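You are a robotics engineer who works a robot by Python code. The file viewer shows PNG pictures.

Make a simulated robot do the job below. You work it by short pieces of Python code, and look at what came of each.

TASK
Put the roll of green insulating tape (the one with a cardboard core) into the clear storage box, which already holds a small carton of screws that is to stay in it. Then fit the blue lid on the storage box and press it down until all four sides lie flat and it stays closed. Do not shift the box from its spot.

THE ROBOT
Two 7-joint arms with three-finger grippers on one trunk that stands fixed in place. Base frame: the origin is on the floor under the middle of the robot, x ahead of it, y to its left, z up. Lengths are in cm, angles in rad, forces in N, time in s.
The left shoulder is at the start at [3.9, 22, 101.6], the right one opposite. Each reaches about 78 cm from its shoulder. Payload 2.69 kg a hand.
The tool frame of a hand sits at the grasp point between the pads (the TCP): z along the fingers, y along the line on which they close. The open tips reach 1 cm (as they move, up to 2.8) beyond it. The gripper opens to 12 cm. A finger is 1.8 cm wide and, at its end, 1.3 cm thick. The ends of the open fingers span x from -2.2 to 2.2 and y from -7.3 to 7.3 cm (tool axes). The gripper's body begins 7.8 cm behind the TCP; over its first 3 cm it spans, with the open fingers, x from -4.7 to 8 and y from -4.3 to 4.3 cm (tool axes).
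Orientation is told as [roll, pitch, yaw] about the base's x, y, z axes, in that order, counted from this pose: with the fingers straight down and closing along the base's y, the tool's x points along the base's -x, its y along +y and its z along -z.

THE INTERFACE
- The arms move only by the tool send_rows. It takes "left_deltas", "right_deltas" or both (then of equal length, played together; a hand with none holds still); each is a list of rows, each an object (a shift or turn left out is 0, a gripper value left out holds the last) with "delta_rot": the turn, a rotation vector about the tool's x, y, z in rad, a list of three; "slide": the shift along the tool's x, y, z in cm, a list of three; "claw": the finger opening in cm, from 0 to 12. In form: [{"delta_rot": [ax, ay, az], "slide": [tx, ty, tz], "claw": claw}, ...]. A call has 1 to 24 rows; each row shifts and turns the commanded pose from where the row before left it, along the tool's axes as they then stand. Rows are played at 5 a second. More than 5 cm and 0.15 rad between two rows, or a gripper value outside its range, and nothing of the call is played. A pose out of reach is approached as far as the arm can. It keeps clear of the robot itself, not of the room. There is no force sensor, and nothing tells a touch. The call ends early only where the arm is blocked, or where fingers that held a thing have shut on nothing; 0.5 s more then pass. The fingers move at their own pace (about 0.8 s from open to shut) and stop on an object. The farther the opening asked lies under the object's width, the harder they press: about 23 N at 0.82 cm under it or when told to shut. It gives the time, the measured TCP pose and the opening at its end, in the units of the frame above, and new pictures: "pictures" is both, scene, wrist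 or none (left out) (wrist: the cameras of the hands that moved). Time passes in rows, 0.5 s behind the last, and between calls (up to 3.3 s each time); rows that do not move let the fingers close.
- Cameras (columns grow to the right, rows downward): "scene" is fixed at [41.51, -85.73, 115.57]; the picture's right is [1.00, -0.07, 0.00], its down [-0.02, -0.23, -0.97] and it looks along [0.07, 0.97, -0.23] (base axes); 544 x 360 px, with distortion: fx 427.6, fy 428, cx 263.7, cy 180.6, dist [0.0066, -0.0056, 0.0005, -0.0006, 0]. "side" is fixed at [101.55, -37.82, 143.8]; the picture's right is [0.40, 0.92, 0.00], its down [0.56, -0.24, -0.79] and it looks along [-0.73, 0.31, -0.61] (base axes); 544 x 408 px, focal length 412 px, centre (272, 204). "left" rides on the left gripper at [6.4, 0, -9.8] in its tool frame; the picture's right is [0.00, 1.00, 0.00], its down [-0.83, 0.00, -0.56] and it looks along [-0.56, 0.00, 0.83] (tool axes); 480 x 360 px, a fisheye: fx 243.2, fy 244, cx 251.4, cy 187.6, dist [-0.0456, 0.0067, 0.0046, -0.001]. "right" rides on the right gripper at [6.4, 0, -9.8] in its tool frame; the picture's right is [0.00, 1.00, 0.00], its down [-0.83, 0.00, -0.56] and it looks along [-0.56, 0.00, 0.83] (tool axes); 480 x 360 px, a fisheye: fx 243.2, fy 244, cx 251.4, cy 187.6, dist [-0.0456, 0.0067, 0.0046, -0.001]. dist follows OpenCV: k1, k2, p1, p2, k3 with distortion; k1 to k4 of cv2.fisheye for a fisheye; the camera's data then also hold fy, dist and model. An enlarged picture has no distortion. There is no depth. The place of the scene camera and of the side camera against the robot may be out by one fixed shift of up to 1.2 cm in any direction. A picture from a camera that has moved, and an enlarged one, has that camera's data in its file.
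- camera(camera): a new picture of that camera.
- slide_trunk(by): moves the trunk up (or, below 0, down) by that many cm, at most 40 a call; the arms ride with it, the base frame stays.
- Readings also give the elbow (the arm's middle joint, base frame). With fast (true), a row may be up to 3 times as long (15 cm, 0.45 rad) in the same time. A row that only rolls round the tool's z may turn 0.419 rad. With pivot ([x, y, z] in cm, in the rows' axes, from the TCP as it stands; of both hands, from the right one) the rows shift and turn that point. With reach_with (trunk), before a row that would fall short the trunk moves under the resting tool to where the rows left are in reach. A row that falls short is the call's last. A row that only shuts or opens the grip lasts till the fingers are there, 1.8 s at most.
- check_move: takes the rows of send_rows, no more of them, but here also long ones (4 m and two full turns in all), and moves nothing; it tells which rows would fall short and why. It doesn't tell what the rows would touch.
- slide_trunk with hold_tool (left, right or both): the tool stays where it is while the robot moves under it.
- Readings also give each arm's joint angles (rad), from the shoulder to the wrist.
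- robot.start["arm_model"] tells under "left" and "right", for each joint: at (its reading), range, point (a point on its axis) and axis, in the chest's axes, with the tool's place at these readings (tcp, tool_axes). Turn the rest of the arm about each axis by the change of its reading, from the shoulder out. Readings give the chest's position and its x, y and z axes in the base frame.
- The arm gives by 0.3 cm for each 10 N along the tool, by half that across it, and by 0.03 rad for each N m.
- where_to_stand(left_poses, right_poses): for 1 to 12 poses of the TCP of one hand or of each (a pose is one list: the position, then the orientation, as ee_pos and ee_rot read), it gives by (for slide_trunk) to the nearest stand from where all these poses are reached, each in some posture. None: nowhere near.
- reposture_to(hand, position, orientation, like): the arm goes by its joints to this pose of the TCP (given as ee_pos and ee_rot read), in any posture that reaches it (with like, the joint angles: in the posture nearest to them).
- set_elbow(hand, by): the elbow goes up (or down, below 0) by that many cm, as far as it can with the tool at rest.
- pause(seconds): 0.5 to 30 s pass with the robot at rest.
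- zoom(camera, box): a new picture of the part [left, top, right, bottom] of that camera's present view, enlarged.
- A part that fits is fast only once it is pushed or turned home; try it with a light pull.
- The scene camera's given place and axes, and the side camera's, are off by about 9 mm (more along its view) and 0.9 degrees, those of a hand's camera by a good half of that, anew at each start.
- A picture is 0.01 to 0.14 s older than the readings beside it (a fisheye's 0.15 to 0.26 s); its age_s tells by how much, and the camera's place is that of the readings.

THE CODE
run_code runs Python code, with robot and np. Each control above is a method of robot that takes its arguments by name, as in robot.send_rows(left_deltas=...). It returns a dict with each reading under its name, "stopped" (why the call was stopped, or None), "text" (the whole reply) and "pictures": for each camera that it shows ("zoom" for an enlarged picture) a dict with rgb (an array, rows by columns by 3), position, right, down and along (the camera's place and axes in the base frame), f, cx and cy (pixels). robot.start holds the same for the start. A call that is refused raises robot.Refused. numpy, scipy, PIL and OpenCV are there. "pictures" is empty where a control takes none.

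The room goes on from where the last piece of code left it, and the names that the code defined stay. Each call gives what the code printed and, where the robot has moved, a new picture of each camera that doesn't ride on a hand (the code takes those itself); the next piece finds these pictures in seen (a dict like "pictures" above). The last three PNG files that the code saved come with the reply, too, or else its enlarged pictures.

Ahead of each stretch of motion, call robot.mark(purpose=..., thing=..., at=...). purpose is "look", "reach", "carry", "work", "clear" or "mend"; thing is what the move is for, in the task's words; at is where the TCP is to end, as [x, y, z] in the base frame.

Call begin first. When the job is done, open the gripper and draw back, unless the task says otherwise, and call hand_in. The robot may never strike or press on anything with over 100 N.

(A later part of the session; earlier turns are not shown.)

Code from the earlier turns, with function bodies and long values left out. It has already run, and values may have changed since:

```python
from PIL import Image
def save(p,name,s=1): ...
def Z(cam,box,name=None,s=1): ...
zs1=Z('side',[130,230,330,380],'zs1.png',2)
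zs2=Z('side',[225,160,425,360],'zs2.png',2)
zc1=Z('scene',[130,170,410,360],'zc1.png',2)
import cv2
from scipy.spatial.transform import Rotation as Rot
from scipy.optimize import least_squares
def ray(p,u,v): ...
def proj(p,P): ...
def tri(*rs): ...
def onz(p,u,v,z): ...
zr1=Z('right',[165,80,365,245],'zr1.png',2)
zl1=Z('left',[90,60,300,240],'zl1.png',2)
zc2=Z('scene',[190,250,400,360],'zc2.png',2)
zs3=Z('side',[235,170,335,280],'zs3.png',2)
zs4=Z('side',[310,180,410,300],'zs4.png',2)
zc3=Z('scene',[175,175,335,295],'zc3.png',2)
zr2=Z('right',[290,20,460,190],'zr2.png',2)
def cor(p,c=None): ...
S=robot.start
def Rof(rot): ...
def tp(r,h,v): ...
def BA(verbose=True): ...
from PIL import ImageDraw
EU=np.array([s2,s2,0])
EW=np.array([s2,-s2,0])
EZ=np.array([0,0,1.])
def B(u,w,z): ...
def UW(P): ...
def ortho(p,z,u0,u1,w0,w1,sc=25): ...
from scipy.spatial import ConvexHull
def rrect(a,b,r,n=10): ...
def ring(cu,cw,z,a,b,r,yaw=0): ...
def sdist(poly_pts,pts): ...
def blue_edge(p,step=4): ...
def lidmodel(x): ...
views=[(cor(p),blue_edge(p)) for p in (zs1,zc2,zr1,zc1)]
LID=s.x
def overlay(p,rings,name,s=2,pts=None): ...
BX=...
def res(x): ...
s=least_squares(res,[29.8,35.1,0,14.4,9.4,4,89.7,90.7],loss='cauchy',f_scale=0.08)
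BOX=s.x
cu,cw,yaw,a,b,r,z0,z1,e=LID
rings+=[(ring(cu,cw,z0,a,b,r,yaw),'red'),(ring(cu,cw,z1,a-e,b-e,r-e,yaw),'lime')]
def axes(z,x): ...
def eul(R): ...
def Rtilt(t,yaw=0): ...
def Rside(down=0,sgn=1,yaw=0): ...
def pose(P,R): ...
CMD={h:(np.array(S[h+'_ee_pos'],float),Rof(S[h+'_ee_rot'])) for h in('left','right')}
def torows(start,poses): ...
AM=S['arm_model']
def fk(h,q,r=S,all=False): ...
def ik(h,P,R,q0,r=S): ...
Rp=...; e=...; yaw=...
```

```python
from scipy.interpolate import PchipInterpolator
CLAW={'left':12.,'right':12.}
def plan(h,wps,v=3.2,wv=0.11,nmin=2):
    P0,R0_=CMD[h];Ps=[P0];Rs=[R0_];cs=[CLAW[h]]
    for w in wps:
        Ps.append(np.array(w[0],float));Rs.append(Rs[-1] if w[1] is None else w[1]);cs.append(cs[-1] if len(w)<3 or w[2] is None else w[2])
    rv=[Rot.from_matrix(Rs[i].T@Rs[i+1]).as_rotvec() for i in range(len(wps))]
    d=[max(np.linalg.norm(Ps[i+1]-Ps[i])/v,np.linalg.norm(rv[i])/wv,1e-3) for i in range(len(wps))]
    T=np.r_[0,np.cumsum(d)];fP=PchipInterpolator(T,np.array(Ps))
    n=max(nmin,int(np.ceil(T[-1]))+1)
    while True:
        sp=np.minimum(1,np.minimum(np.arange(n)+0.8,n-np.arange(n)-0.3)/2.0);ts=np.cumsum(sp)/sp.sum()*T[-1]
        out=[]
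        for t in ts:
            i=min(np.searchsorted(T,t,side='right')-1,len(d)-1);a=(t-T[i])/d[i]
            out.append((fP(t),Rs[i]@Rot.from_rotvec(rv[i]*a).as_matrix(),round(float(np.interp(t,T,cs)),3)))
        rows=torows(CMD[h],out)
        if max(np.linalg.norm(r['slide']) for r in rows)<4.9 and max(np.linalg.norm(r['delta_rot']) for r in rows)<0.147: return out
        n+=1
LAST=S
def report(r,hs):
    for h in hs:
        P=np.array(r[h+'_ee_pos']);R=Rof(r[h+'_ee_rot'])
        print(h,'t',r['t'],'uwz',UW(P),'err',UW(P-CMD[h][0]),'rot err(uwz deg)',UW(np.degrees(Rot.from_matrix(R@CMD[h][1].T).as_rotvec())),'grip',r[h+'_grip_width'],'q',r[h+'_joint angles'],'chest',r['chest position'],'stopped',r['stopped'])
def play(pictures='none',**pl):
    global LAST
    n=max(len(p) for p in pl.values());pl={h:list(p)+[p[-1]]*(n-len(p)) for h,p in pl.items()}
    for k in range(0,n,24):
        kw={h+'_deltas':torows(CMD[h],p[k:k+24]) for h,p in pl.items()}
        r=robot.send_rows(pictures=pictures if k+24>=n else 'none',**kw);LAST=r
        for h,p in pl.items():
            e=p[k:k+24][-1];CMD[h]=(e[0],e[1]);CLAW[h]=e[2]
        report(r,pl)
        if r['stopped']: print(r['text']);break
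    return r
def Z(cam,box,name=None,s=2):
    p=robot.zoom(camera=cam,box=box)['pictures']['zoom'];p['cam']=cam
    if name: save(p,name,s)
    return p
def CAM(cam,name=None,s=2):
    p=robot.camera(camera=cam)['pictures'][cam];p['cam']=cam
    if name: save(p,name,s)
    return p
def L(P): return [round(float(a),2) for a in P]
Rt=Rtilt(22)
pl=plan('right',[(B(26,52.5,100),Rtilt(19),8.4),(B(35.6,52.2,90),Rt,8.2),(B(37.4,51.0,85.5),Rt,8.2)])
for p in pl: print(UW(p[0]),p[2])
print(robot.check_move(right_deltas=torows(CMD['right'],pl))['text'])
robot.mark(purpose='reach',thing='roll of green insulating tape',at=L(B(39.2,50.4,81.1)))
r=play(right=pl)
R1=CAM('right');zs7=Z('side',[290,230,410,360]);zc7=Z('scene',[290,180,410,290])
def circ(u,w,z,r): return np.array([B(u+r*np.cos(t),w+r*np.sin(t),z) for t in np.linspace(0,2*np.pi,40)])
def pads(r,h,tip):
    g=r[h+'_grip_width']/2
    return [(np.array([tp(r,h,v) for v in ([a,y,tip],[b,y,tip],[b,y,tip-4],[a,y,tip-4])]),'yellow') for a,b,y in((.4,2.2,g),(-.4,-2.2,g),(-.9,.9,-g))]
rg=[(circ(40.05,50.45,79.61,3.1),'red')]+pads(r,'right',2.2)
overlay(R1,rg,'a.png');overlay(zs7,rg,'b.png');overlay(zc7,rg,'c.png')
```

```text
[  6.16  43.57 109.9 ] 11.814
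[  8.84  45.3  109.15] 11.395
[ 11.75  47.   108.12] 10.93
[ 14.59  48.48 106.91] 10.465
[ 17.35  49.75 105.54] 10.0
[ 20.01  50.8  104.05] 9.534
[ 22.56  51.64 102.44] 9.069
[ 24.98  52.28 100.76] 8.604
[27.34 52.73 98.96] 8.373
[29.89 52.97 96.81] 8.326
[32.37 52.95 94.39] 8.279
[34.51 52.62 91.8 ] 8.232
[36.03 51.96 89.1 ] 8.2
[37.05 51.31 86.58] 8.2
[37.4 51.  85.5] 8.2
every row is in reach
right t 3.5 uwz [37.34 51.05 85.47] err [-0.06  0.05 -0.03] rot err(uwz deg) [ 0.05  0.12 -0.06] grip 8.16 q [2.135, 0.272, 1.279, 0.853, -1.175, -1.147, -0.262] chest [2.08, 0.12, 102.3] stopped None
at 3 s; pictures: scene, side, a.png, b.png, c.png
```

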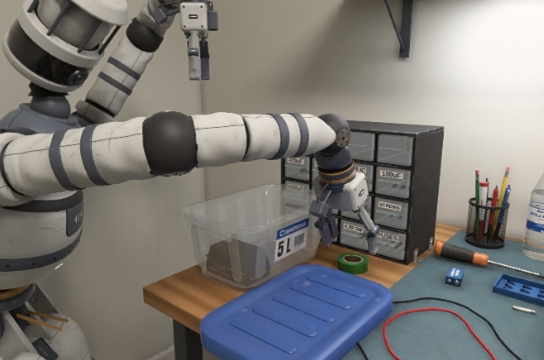

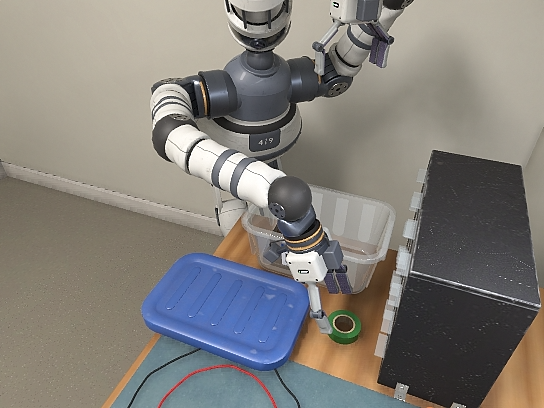

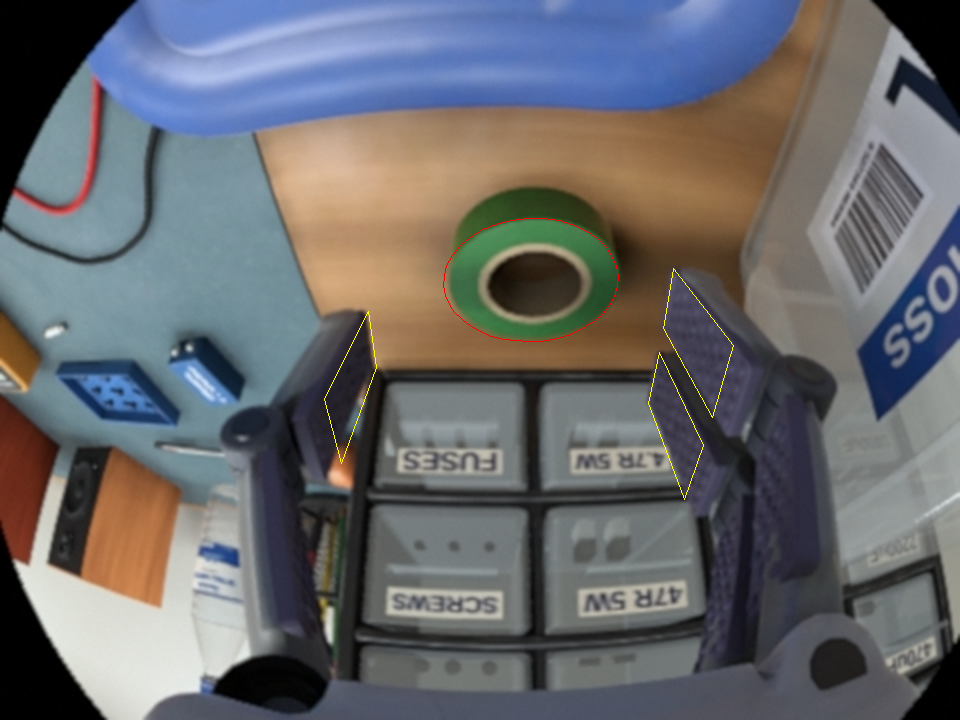

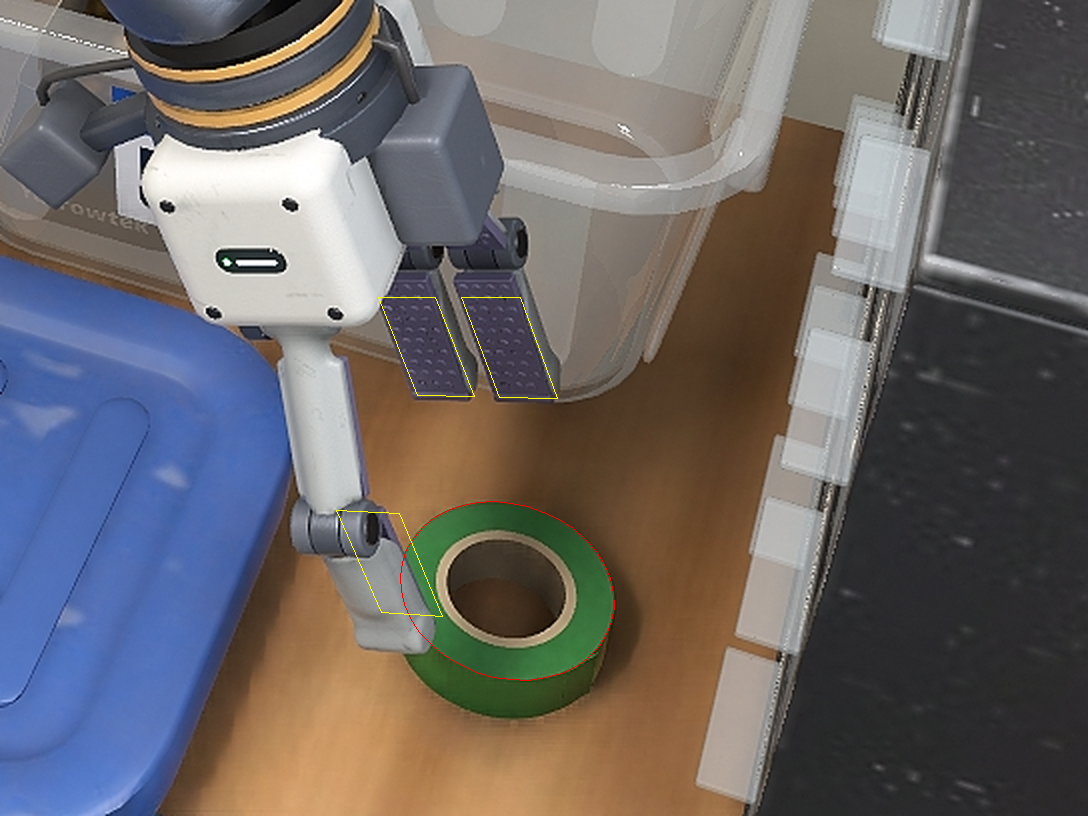

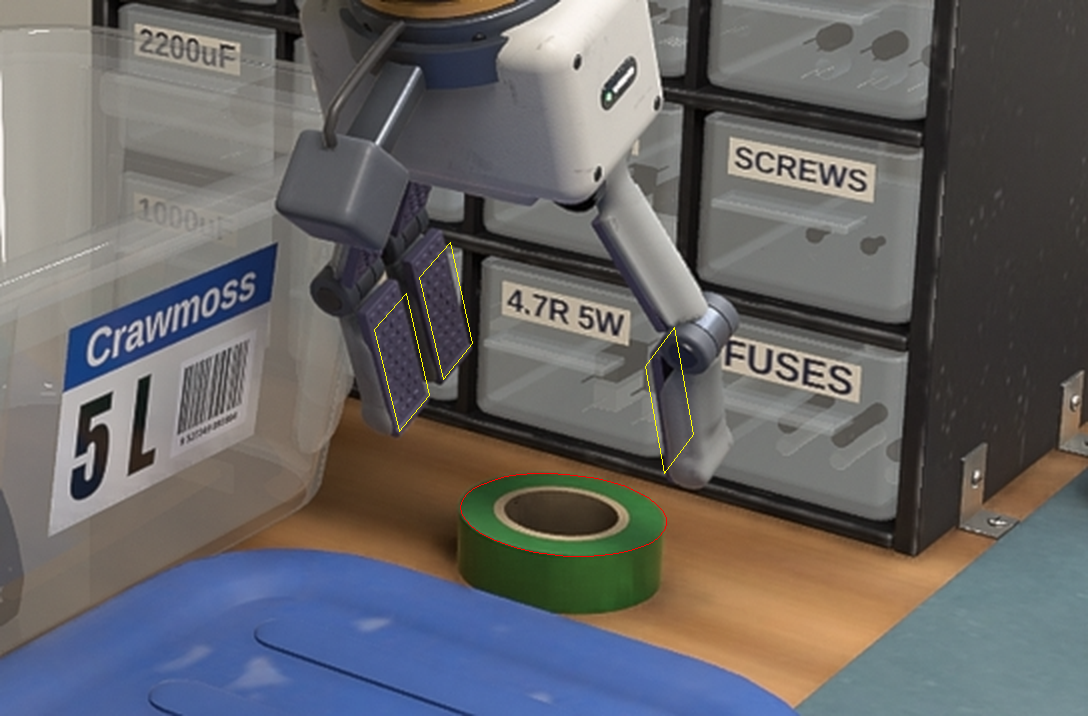

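```python
Rt=Rtilt(19)
pl=plan('right',[(B(38.7,50.5,83.0),Rtilt(20),8.2),(B(39.38,50.42,81.17),Rt,8.2)],v=1.8)
pl+=[(pl[-1][0],Rt,8.2),(pl[-1][0],Rt,5.2),(pl[-1][0],Rt,5.2)]
c=robot.check_move(right_deltas=torows(CMD['right'],pl+[(B(36.5,51.5,96),Rt,5.2)]))['text'];print(c)
if 'every row' in c:
    r=play(right=pl)
    R2=CAM('right');zs8=Z('side',[290,230,410,360]);zc8=Z('scene',[290,180,410,290])
    rg=[(circ(40.05,50.45,79.61,3.1),'red')]+pads(r,'right',2.65)
    overlay(R2,rg,'a.png');overlay(zs8,rg,'b.png');overlay(zc8,rg,'c.png')
```

```text
every row is in reach
right t 5.7 uwz [39.31 50.54 81.23] err [-0.07  0.12  0.06] rot err(uwz deg) [0.   0.19 0.09] grip 6.11 q [2.033, 0.103, 1.258, 0.586, -1.148, -1.171, -0.36] chest [2.07, 0.12, 102.3] stopped None
at 6 s; pictures: scene, side, a.png, b.png, c.png
```

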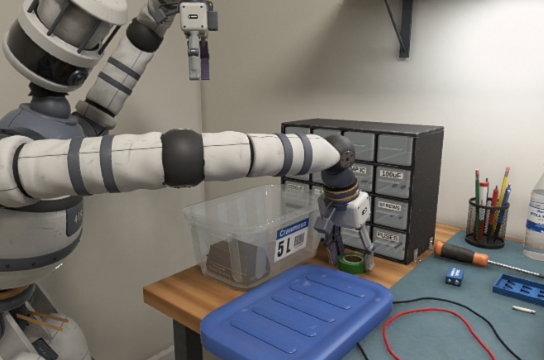

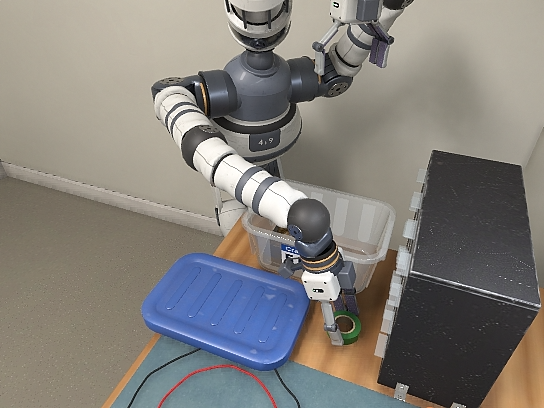

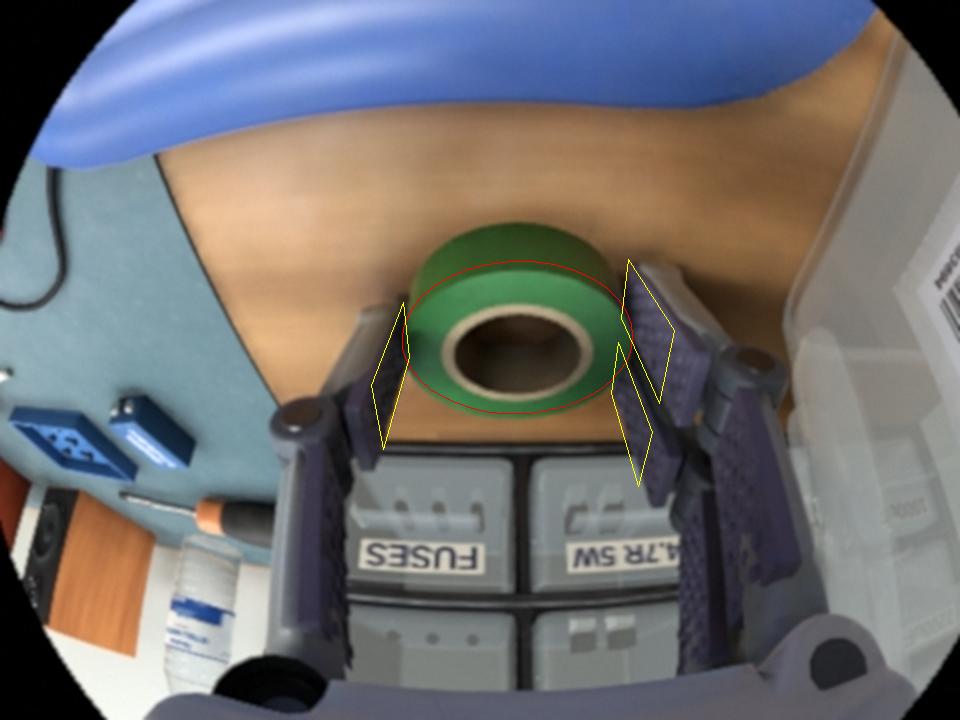

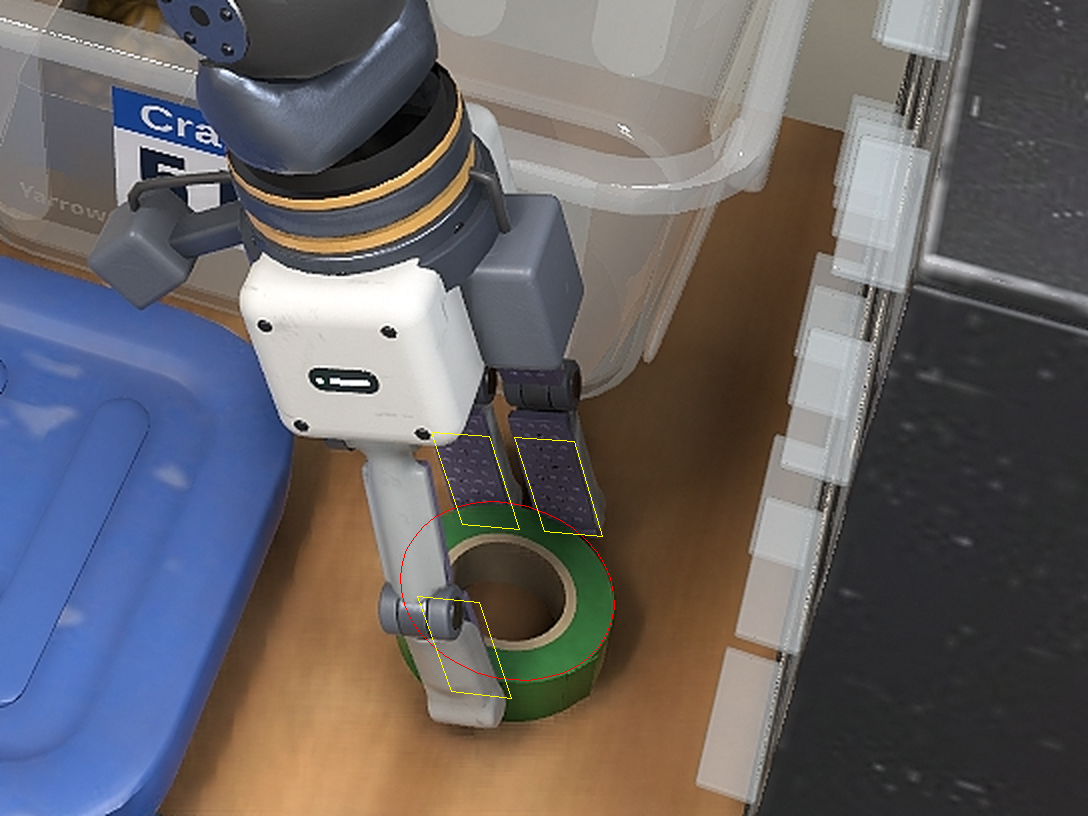

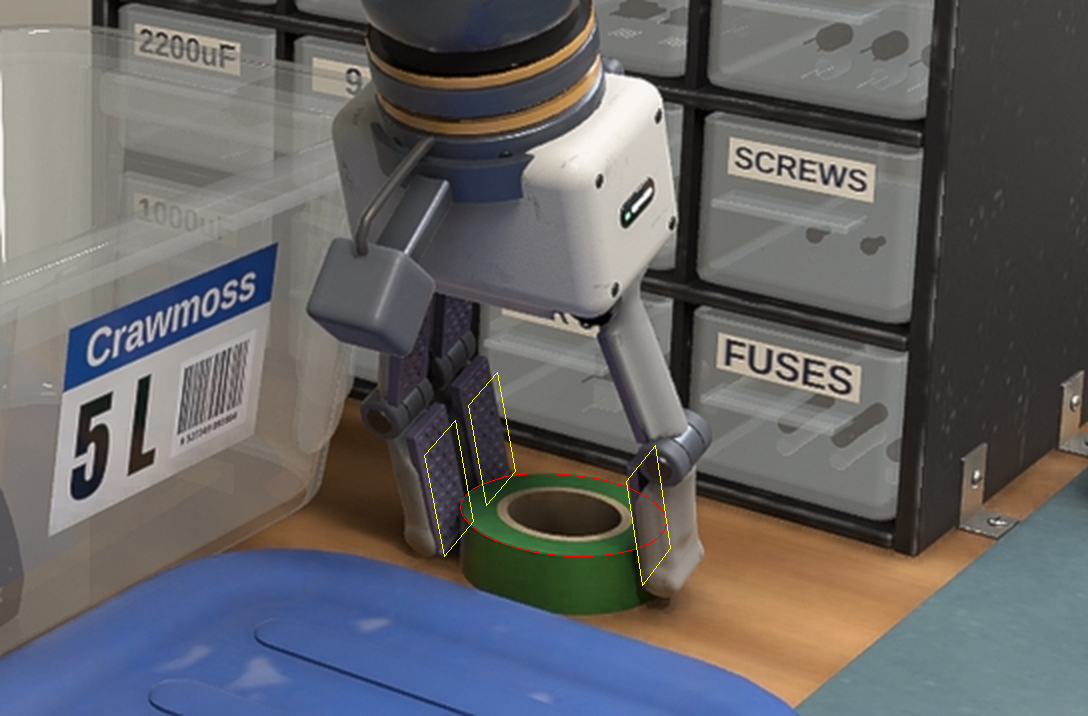

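```python
pl=plan('right',[(B(38.2,51.2,88),Rt),(B(36.8,50.0,95.5),Rt),(B(35.6,43.5,98),Rt),(B(34.9,36.6,96),Rt),(B(34.7,35.1,91),Rt),(B(34.7,35.1,85),Rt)],v=3.0)
for p in pl: print(UW(p[0]))
c=robot.check_move(right_deltas=torows(CMD['right'],pl))['text'];print(c)
if 'every row' in c:
    robot.mark(purpose='carry',thing='roll of green insulating tape',at=L(B(34.7,35.1,81.55)))
    r=play(right=pl)
    R3=CAM('right');zs9=Z('side',[240,170,410,300]);zc9=Z('scene',[175,175,335,295])
    rg=pads(r,'right',2.65)
    overlay(R3,rg,'a.png');overlay(zs9,rg,'b.png');overlay(zc9,rg,'c.png')
```

```text
[39.14 50.65 82.34]
[38.61 51.05 84.97]
[38.21 51.2  87.88]
[37.86 50.97 91.08]
[37.26 50.45 94.16]
[36.54 49.52 96.06]
[36.01 46.76 97.41]
[35.6  43.52 98.  ]
[35.24 40.32 97.59]
[34.98 37.37 96.55]
[34.81 35.9  94.78]
[34.7  35.12 91.56]
[34.7  35.1  88.61]
[34.7  35.1  86.06]
[34.7 35.1 85. ]
every row is in reach
right t 9.2 uwz [34.66 35.23 84.89] err [-0.04  0.13 -0.11] rot err(uwz deg) [0.   0.19 0.09] grip 6.11 q [2.293, 0.316, 1.215, 1.56, -1.353, -1.037, 0.407] chest [2.06, 0.12, 102.38] stopped None
at 9 s; pictures: scene, side, a.png, b.png, c.png
```

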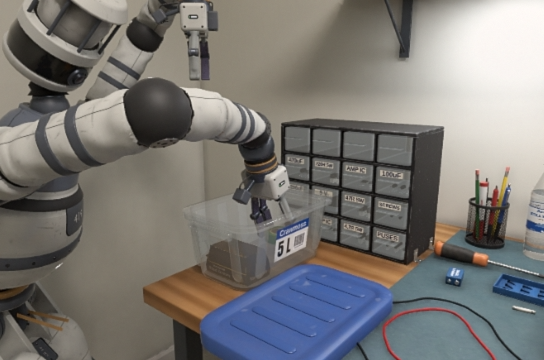

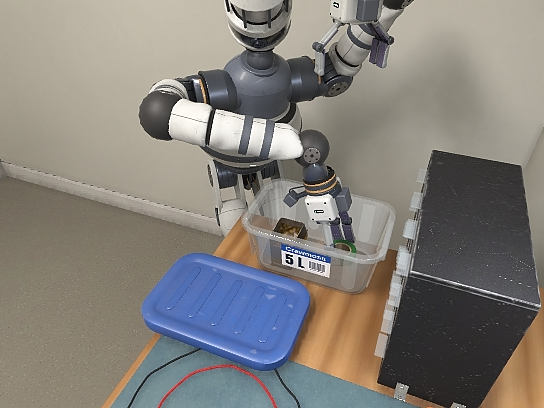

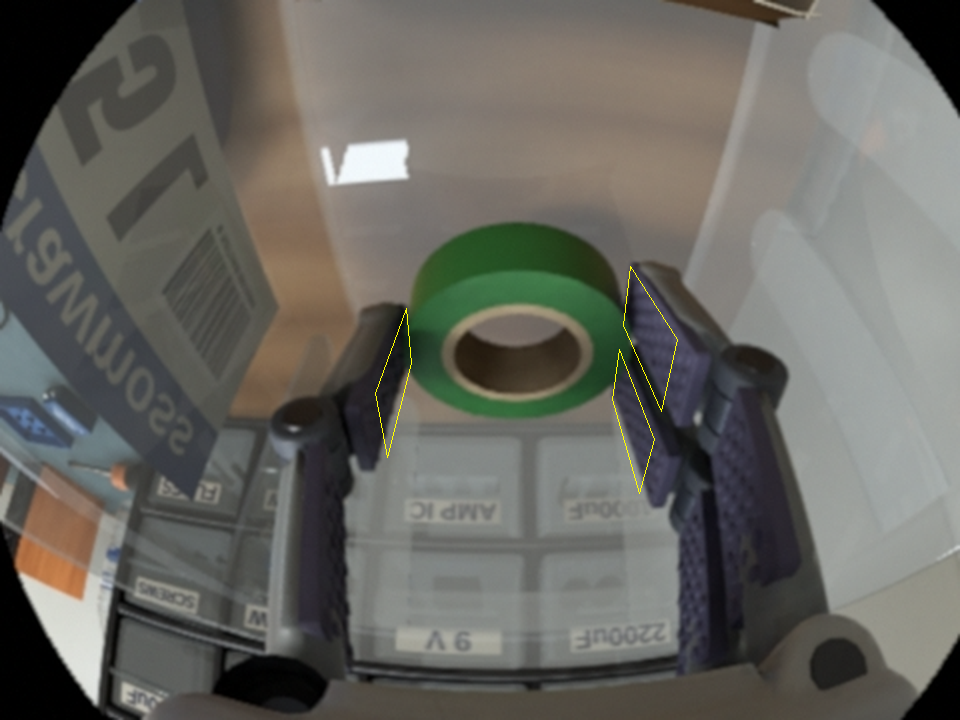

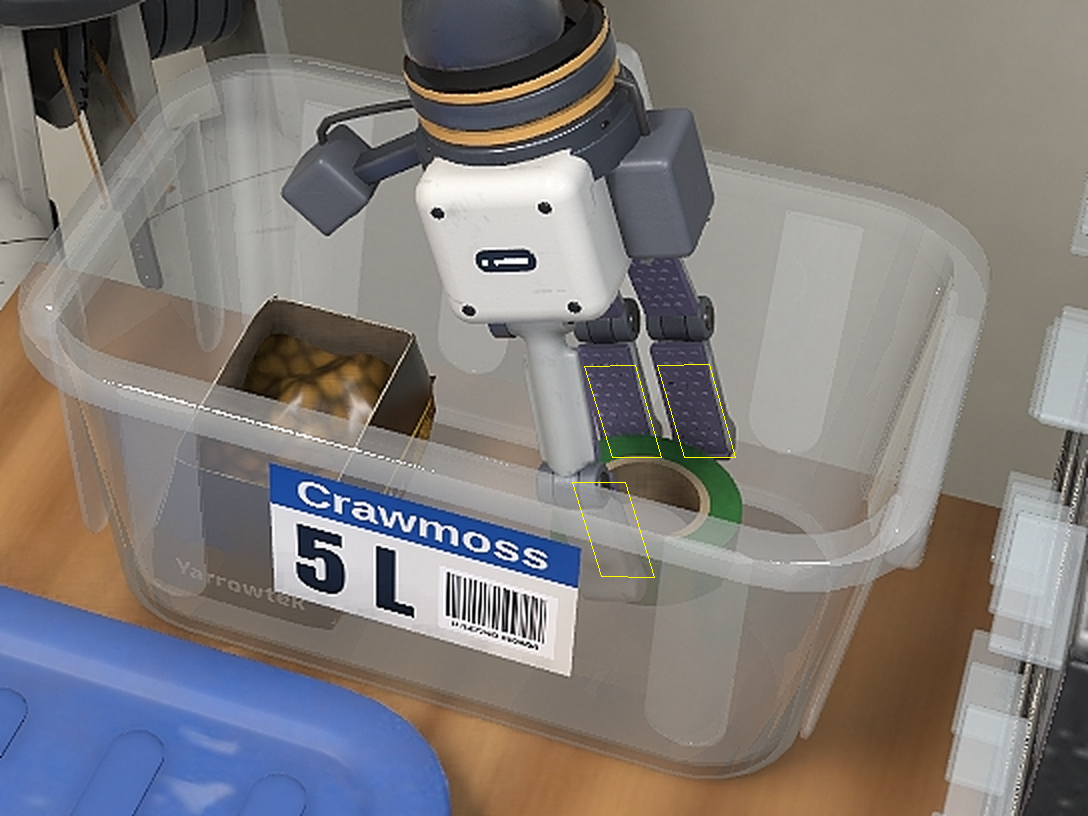

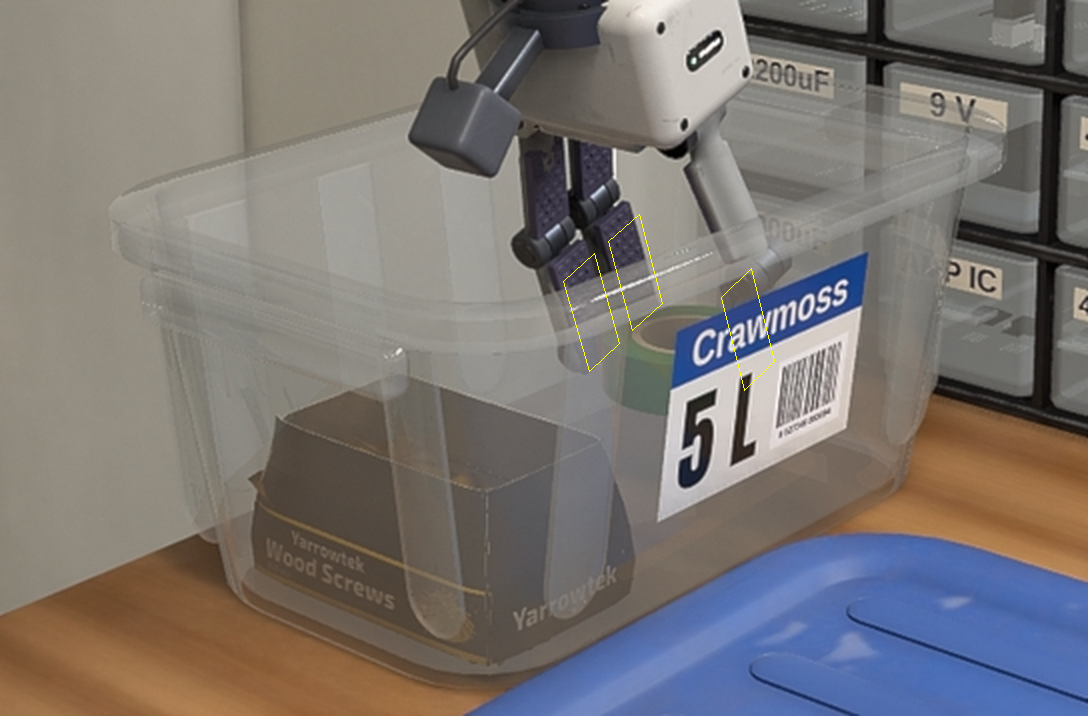

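```python
pl=plan('right',[(B(34.7,35.05,81.62),Rt)],v=1.3)
r=play(right=pl)
zc9=Z('scene',[175,175,335,295],'c.png')
```

```text
right t 10.3 uwz [34.75 35.05 81.44] err [ 0.05  0.   -0.18] rot err(uwz deg) [0.05 0.19 0.05] grip 6.11 q [2.251, 0.3, 1.164, 1.569, -1.4, -0.967, 0.438] chest [2.04, 0.12, 102.38] stopped None
at 10 s; pictures: scene, side, c.png
```

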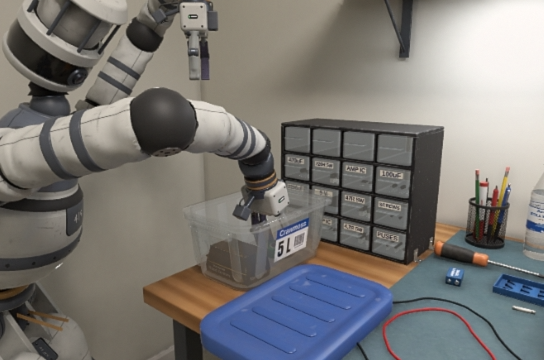

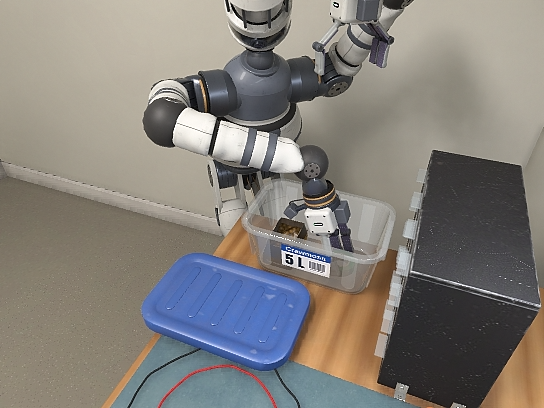

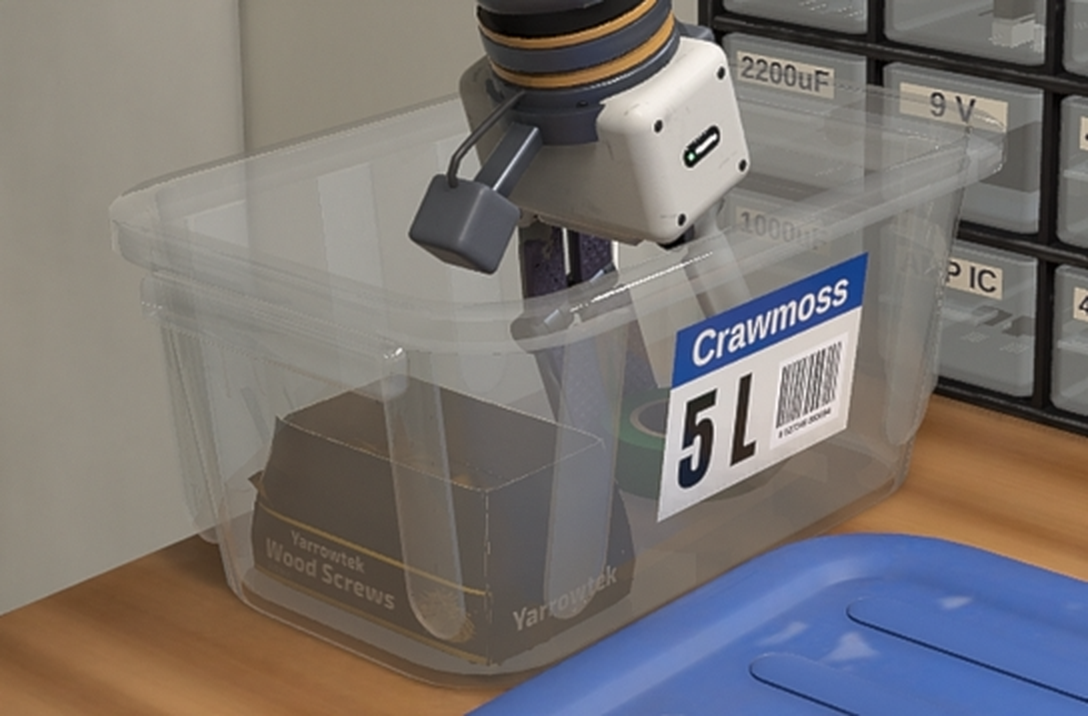

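```python
def boxpts(x0,x1,y0,y1,z0,z1,n=3): return np.array([[x,y,z] for x in np.linspace(x0,x1,n) for y in np.linspace(y0,y1,n) for z in np.linspace(z0,z1,n+1)])
def gpts(c):
    g=c/2
    return np.vstack([boxpts(-2.2,2.2,g,g+1.3,-2,2.8),boxpts(-2.4,2.4,g,g+2,-3.5,-1.5),boxpts(-.9,.9,-g-1.3,-g,-2,2.8),boxpts(-1.1,1.1,-g-2,-g,-3.5,-1.5),boxpts(-3,3,-4.4,4.4,-14.5,-7.8),boxpts(-4.9,-3,-1.8,1.8,-13.5,-8.5),boxpts(6,10.3,-1.6,1.6,-14.5,-9.5),boxpts(-4.2,4.2,-4.2,4.2,-26.5,-14.5)])
OB={'box':([15.3,25.6,77.7],[44.4,44.7,91]),'lid':([2.9,44.1,77.8],[32.8,64,80.2]),'table':([8,25.1,74.5],[90,200,77.7]),'cab':([46.2,25.6,77.7],[63,58.5,104.6]),'drawers':([4.5,35,30],[60,75,71])}
def clear(pl,names):
    o={}
    for n in names:
        lo,hi=map(np.array,OB[n]);ds=[]
        for P,R,c in pl:
            g=UW(P+gpts(c)@R.T);ds.append(np.linalg.norm(np.maximum(0,np.maximum(lo-g,g-hi)),axis=1).min())
        o[n]=np.round(ds,1)
    return o
Rs=Rside(0,-1,20)
def slerp(A,Bm,a): return A@Rot.from_rotvec(Rot.from_matrix(A.T@Bm).as_rotvec()*a).as_matrix()
G=B(2.36,54.28,79.0);PG=G-5.5*Rs[:,2]
P0=CMD['right'][0]
pl1=[(P0,Rt,7.6)]
sv=(CMD['right'],CLAW['right']);CLAW['right']=7.6
pl1+=plan('right',[(B(34.3,35.1,88),Rt),(B(33,35.1,96),Rt)],v=3.4)
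CMD['right']=pl1[-1][:2]
pl2=plan('right',[(B(27,39,100),slerp(Rt,Rs,.13),7),(B(12,51,97),slerp(Rt,Rs,.52),6),(B(-1.5,56,87),slerp(Rt,Rs,.88),5.5),(PG,Rs,5.5)],v=3.4,wv=0.125)
CMD['right'],CLAW['right']=sv
print(len(pl1),len(pl2),clear(pl2,OB))
c=robot.check_move(right_deltas=torows(CMD['right'],[pl1[-1]]+pl2))['text'];print(c)
cl=clear(pl2,OB)
if 'every row' in c and min(v.min() for v in cl.values())>1.4:
    robot.mark(purpose='clear',thing='roll of green insulating tape',at=L(pl1[-1][0]))
    r=play(right=pl1)
    if not r['stopped']:
        robot.mark(purpose='reach',thing='blue lid',at=L(G))
        r=play(right=pl2)
    R4=CAM('right');zs10=Z('side',[90,220,270,380]);zc10=Z('scene',[100,250,300,360])
    cu,cw,yaw,a,b,rr,z0,z1,e=LID
    rg=pads(r,'right',2.7)+[(ring(cu,cw,z0,a,b,rr,yaw),'red'),(ring(cu,cw,z1,a,b,rr,yaw),'lime')]
    overlay(R4,rg,'a.png');overlay(zs10,rg,'b.png');overlay(zc10,rg,'c.png')
```

```text
7 17 {'box': array([ 2.7,  4.5,  5.2,  4.8,  4.4,  4.5,  5.1,  6. ,  6.6,  8.3, 10.7,
       13.2, 15.4, 16.8, 17.7, 18.2, 18.3]), 'lid': array([14.1, 15.4, 16.1, 15.6, 14.9, 14.1, 13.3, 12.4, 11.5, 10.2,  8.5,
        6.5,  4.5,  2.9,  2.5,  2.8,  2.8]), 'table': array([16. , 17.8, 18.5, 18.1, 17.4, 16.6, 15.8, 14.9, 14. , 12.7, 11.1,
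       10.1,  9.2,  8.4,  7.8,  7.8,  7.9]), 'cab': array([11.1, 13.1, 15.5, 17.8, 20.3, 22.9, 25.5, 28.1, 30.6, 33.6, 36.9,
       40. , 42.6, 44.1, 45. , 45.5, 45.6]), 'drawers': array([22.8, 24.5, 25.2, 24.8, 24.1, 23.3, 22.5, 21.6, 20.7, 19.4, 17.7,
       15.7, 13.8, 11.9,  9.2,  6.8,  5.9])}
every row is in reach
right t 12.9 uwz [32.89 35.14 96.04] err [-0.11  0.04  0.04] rot err(uwz deg) [0.16 0.19 0.15] grip 7.59 q [2.47, 0.349, 1.337, 1.503, -1.175, -1.253, 0.325] chest [2.04, 0.12, 102.38] stopped None
right t 16.6 uwz [-2.7  56.27 78.99] err [ 0.11  0.11 -0.01] rot err(uwz deg) [ 0.17  0.13 -0.15] grip 5.64 q [1.593, 1.325, 0.995, 1.007, 0.469, -1.623, -0.787] chest [2.04, 0.0, 102.3] stopped None
at 17 s; pictures: scene, side, a.png, b.png, c.png
```

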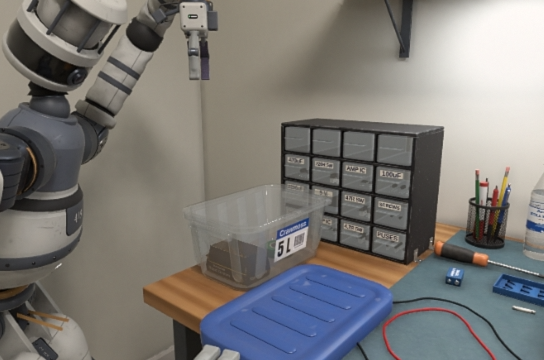

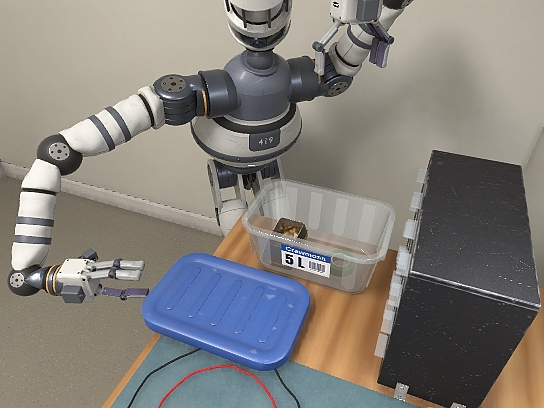

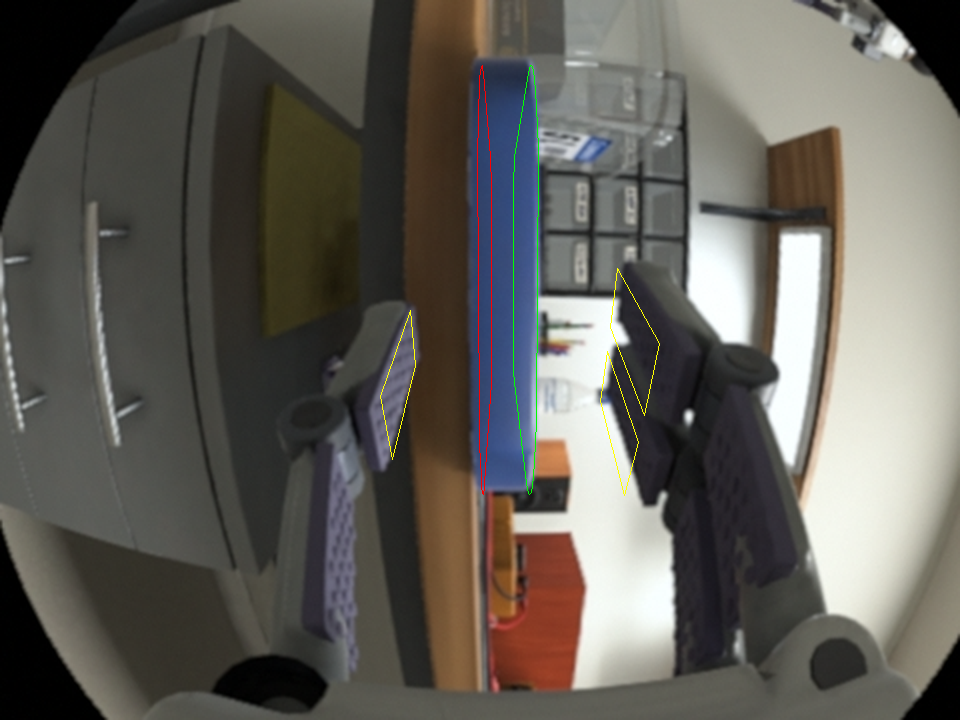

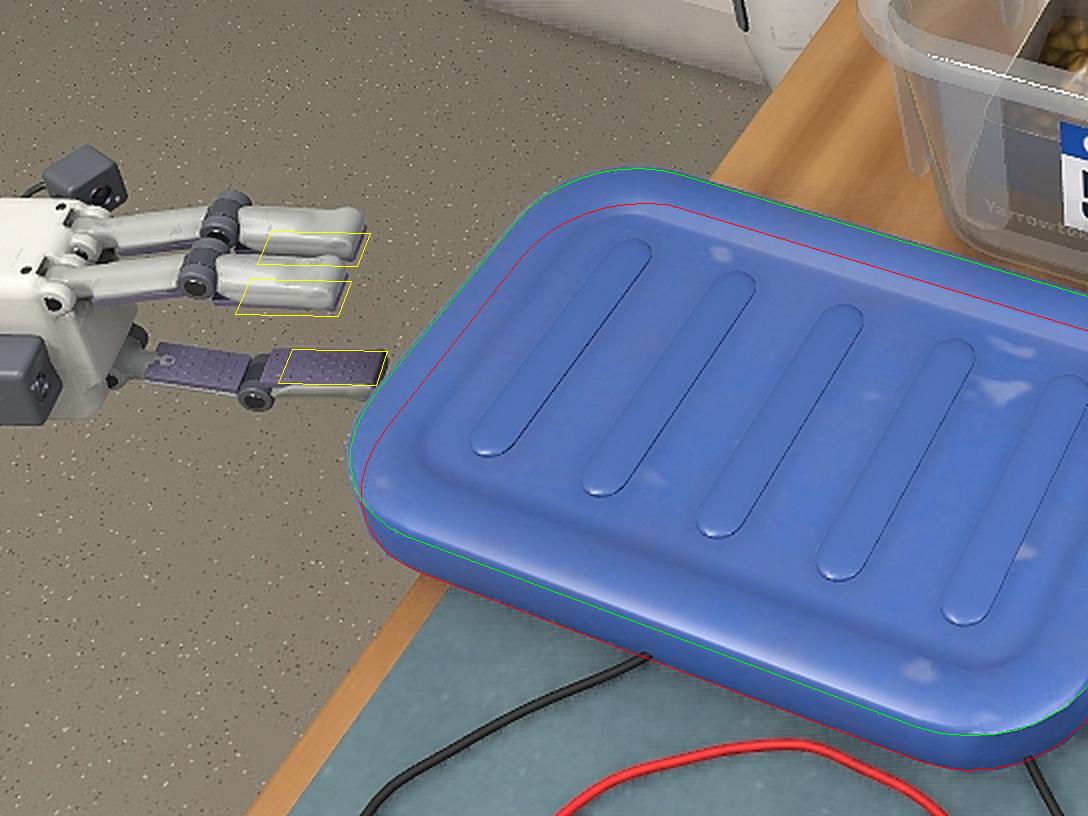

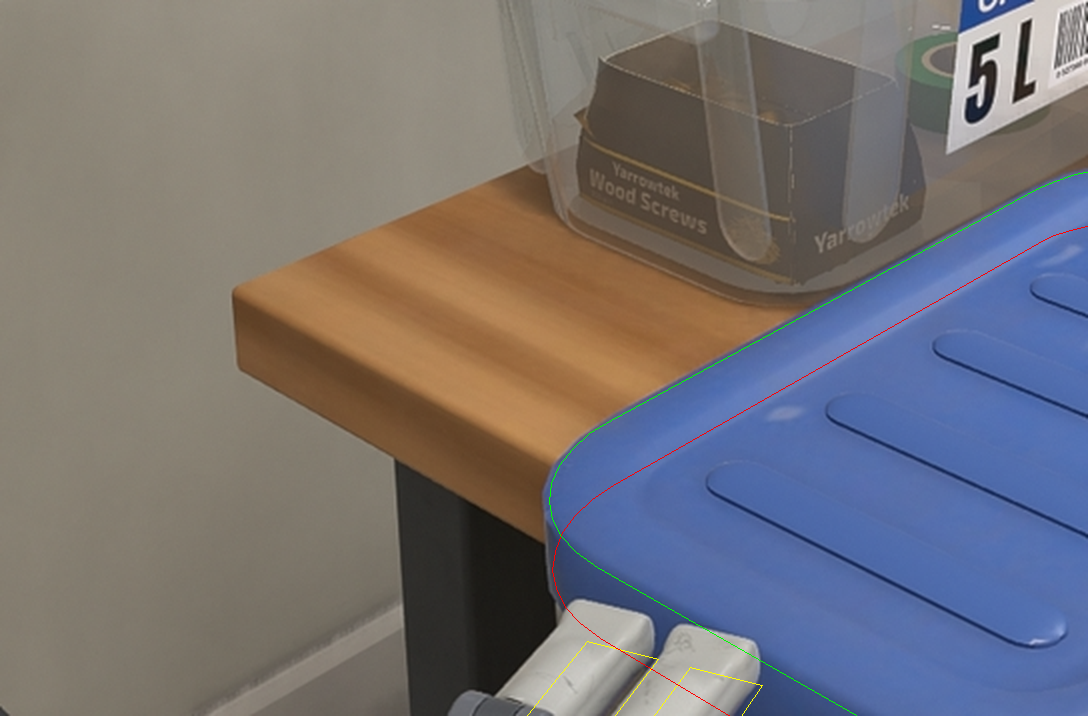

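```python
zr5=Z('right',[190,10,320,140]);zr6=Z('right',[190,135,320,265])
overlay(zr5,rg,'a.png');overlay(zr6,rg,'b.png')
zs11=Z('side',[225,160,425,360],'c.png')
```

```text
at 17 s; pictures: a.png, b.png, c.png
```

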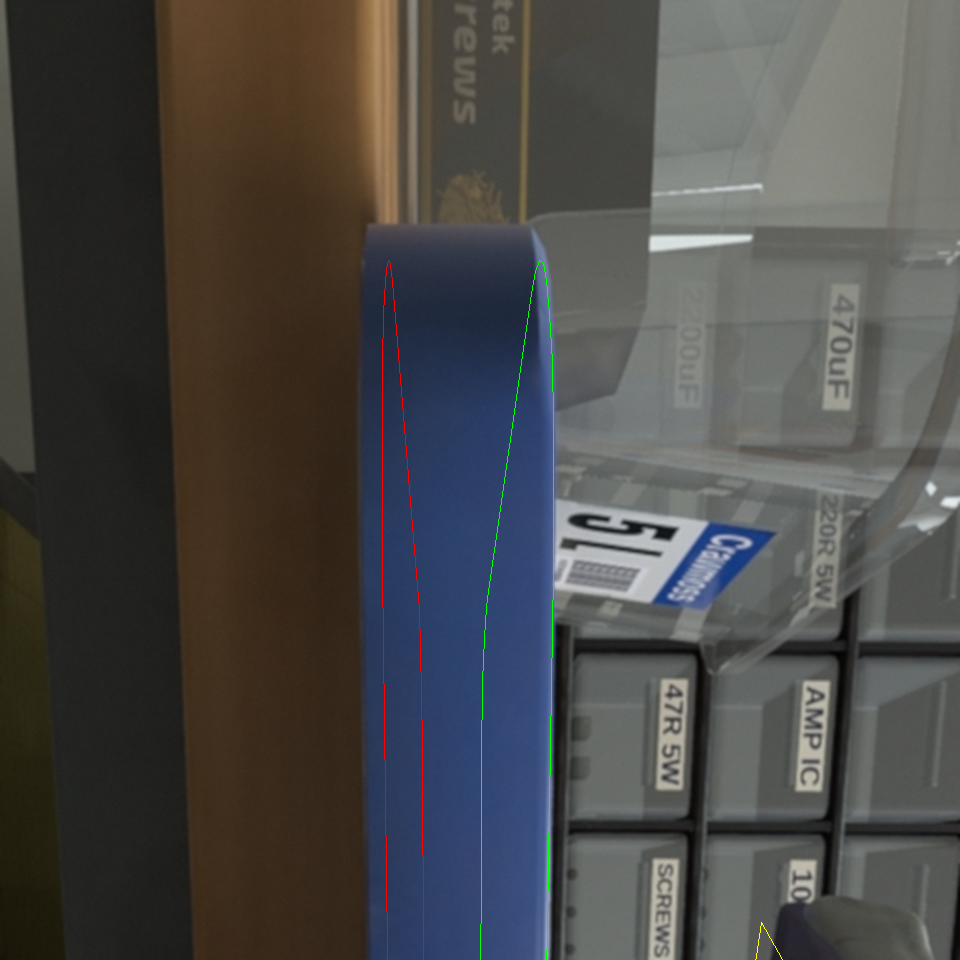

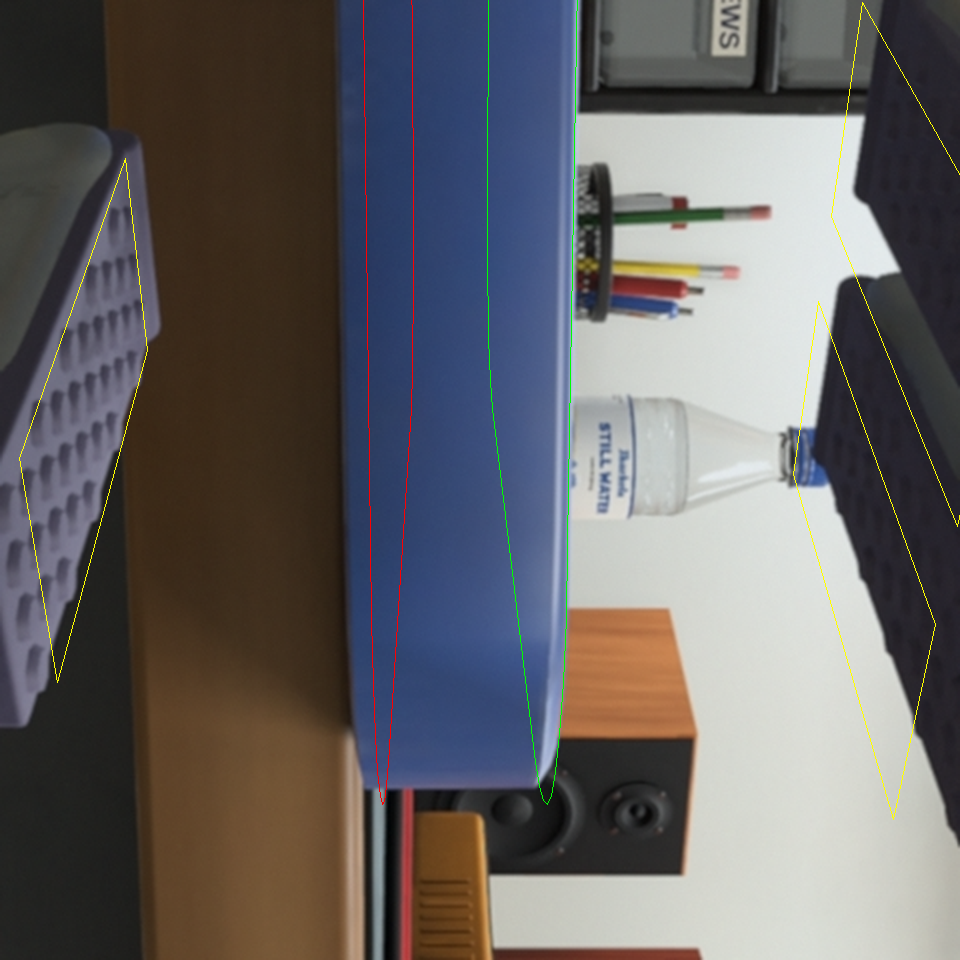

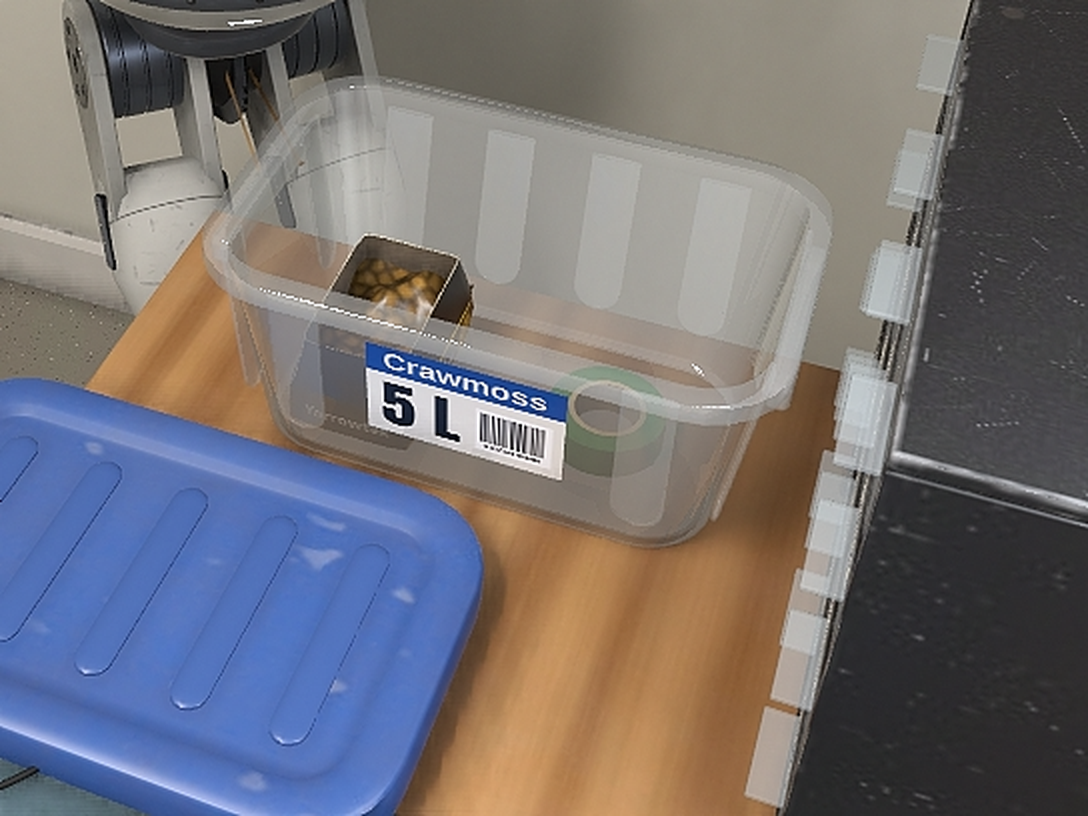

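```python
G=B(2.36,54.15,78.85)
pl=plan('right',[(G,Rs,4.0)],v=1.8)
pl+=[(G,Rs,2.8),(G,Rs,1.3),(G,Rs,1.3)]
r=play(right=pl)
R5=CAM('right');zs12=Z('side',[130,230,330,380]);zc12=Z('scene',[190,250,400,360])
rg=pads(r,'right',2.8)+[(ring(cu,cw,77.7,a,b,rr,yaw),'red'),(ring(cu,cw,z1,a,b,rr,yaw),'lime')]
overlay(R5,rg,'a.png');overlay(zs12,rg,'b.png');overlay(zc12,rg,'c.png')
RG=r
```

```text
right t 19.3 uwz [ 2.31 54.26 78.97] err [-0.05  0.11  0.12] rot err(uwz deg) [-0.05  0.88 -0.09] grip 2.35 q [1.574, 1.325, 1.096, 1.19, 0.436, -1.433, -0.81] chest [2.01, 0.01, 102.33] stopped None
at 19 s; pictures: scene, side, a.png, b.png, c.png
```

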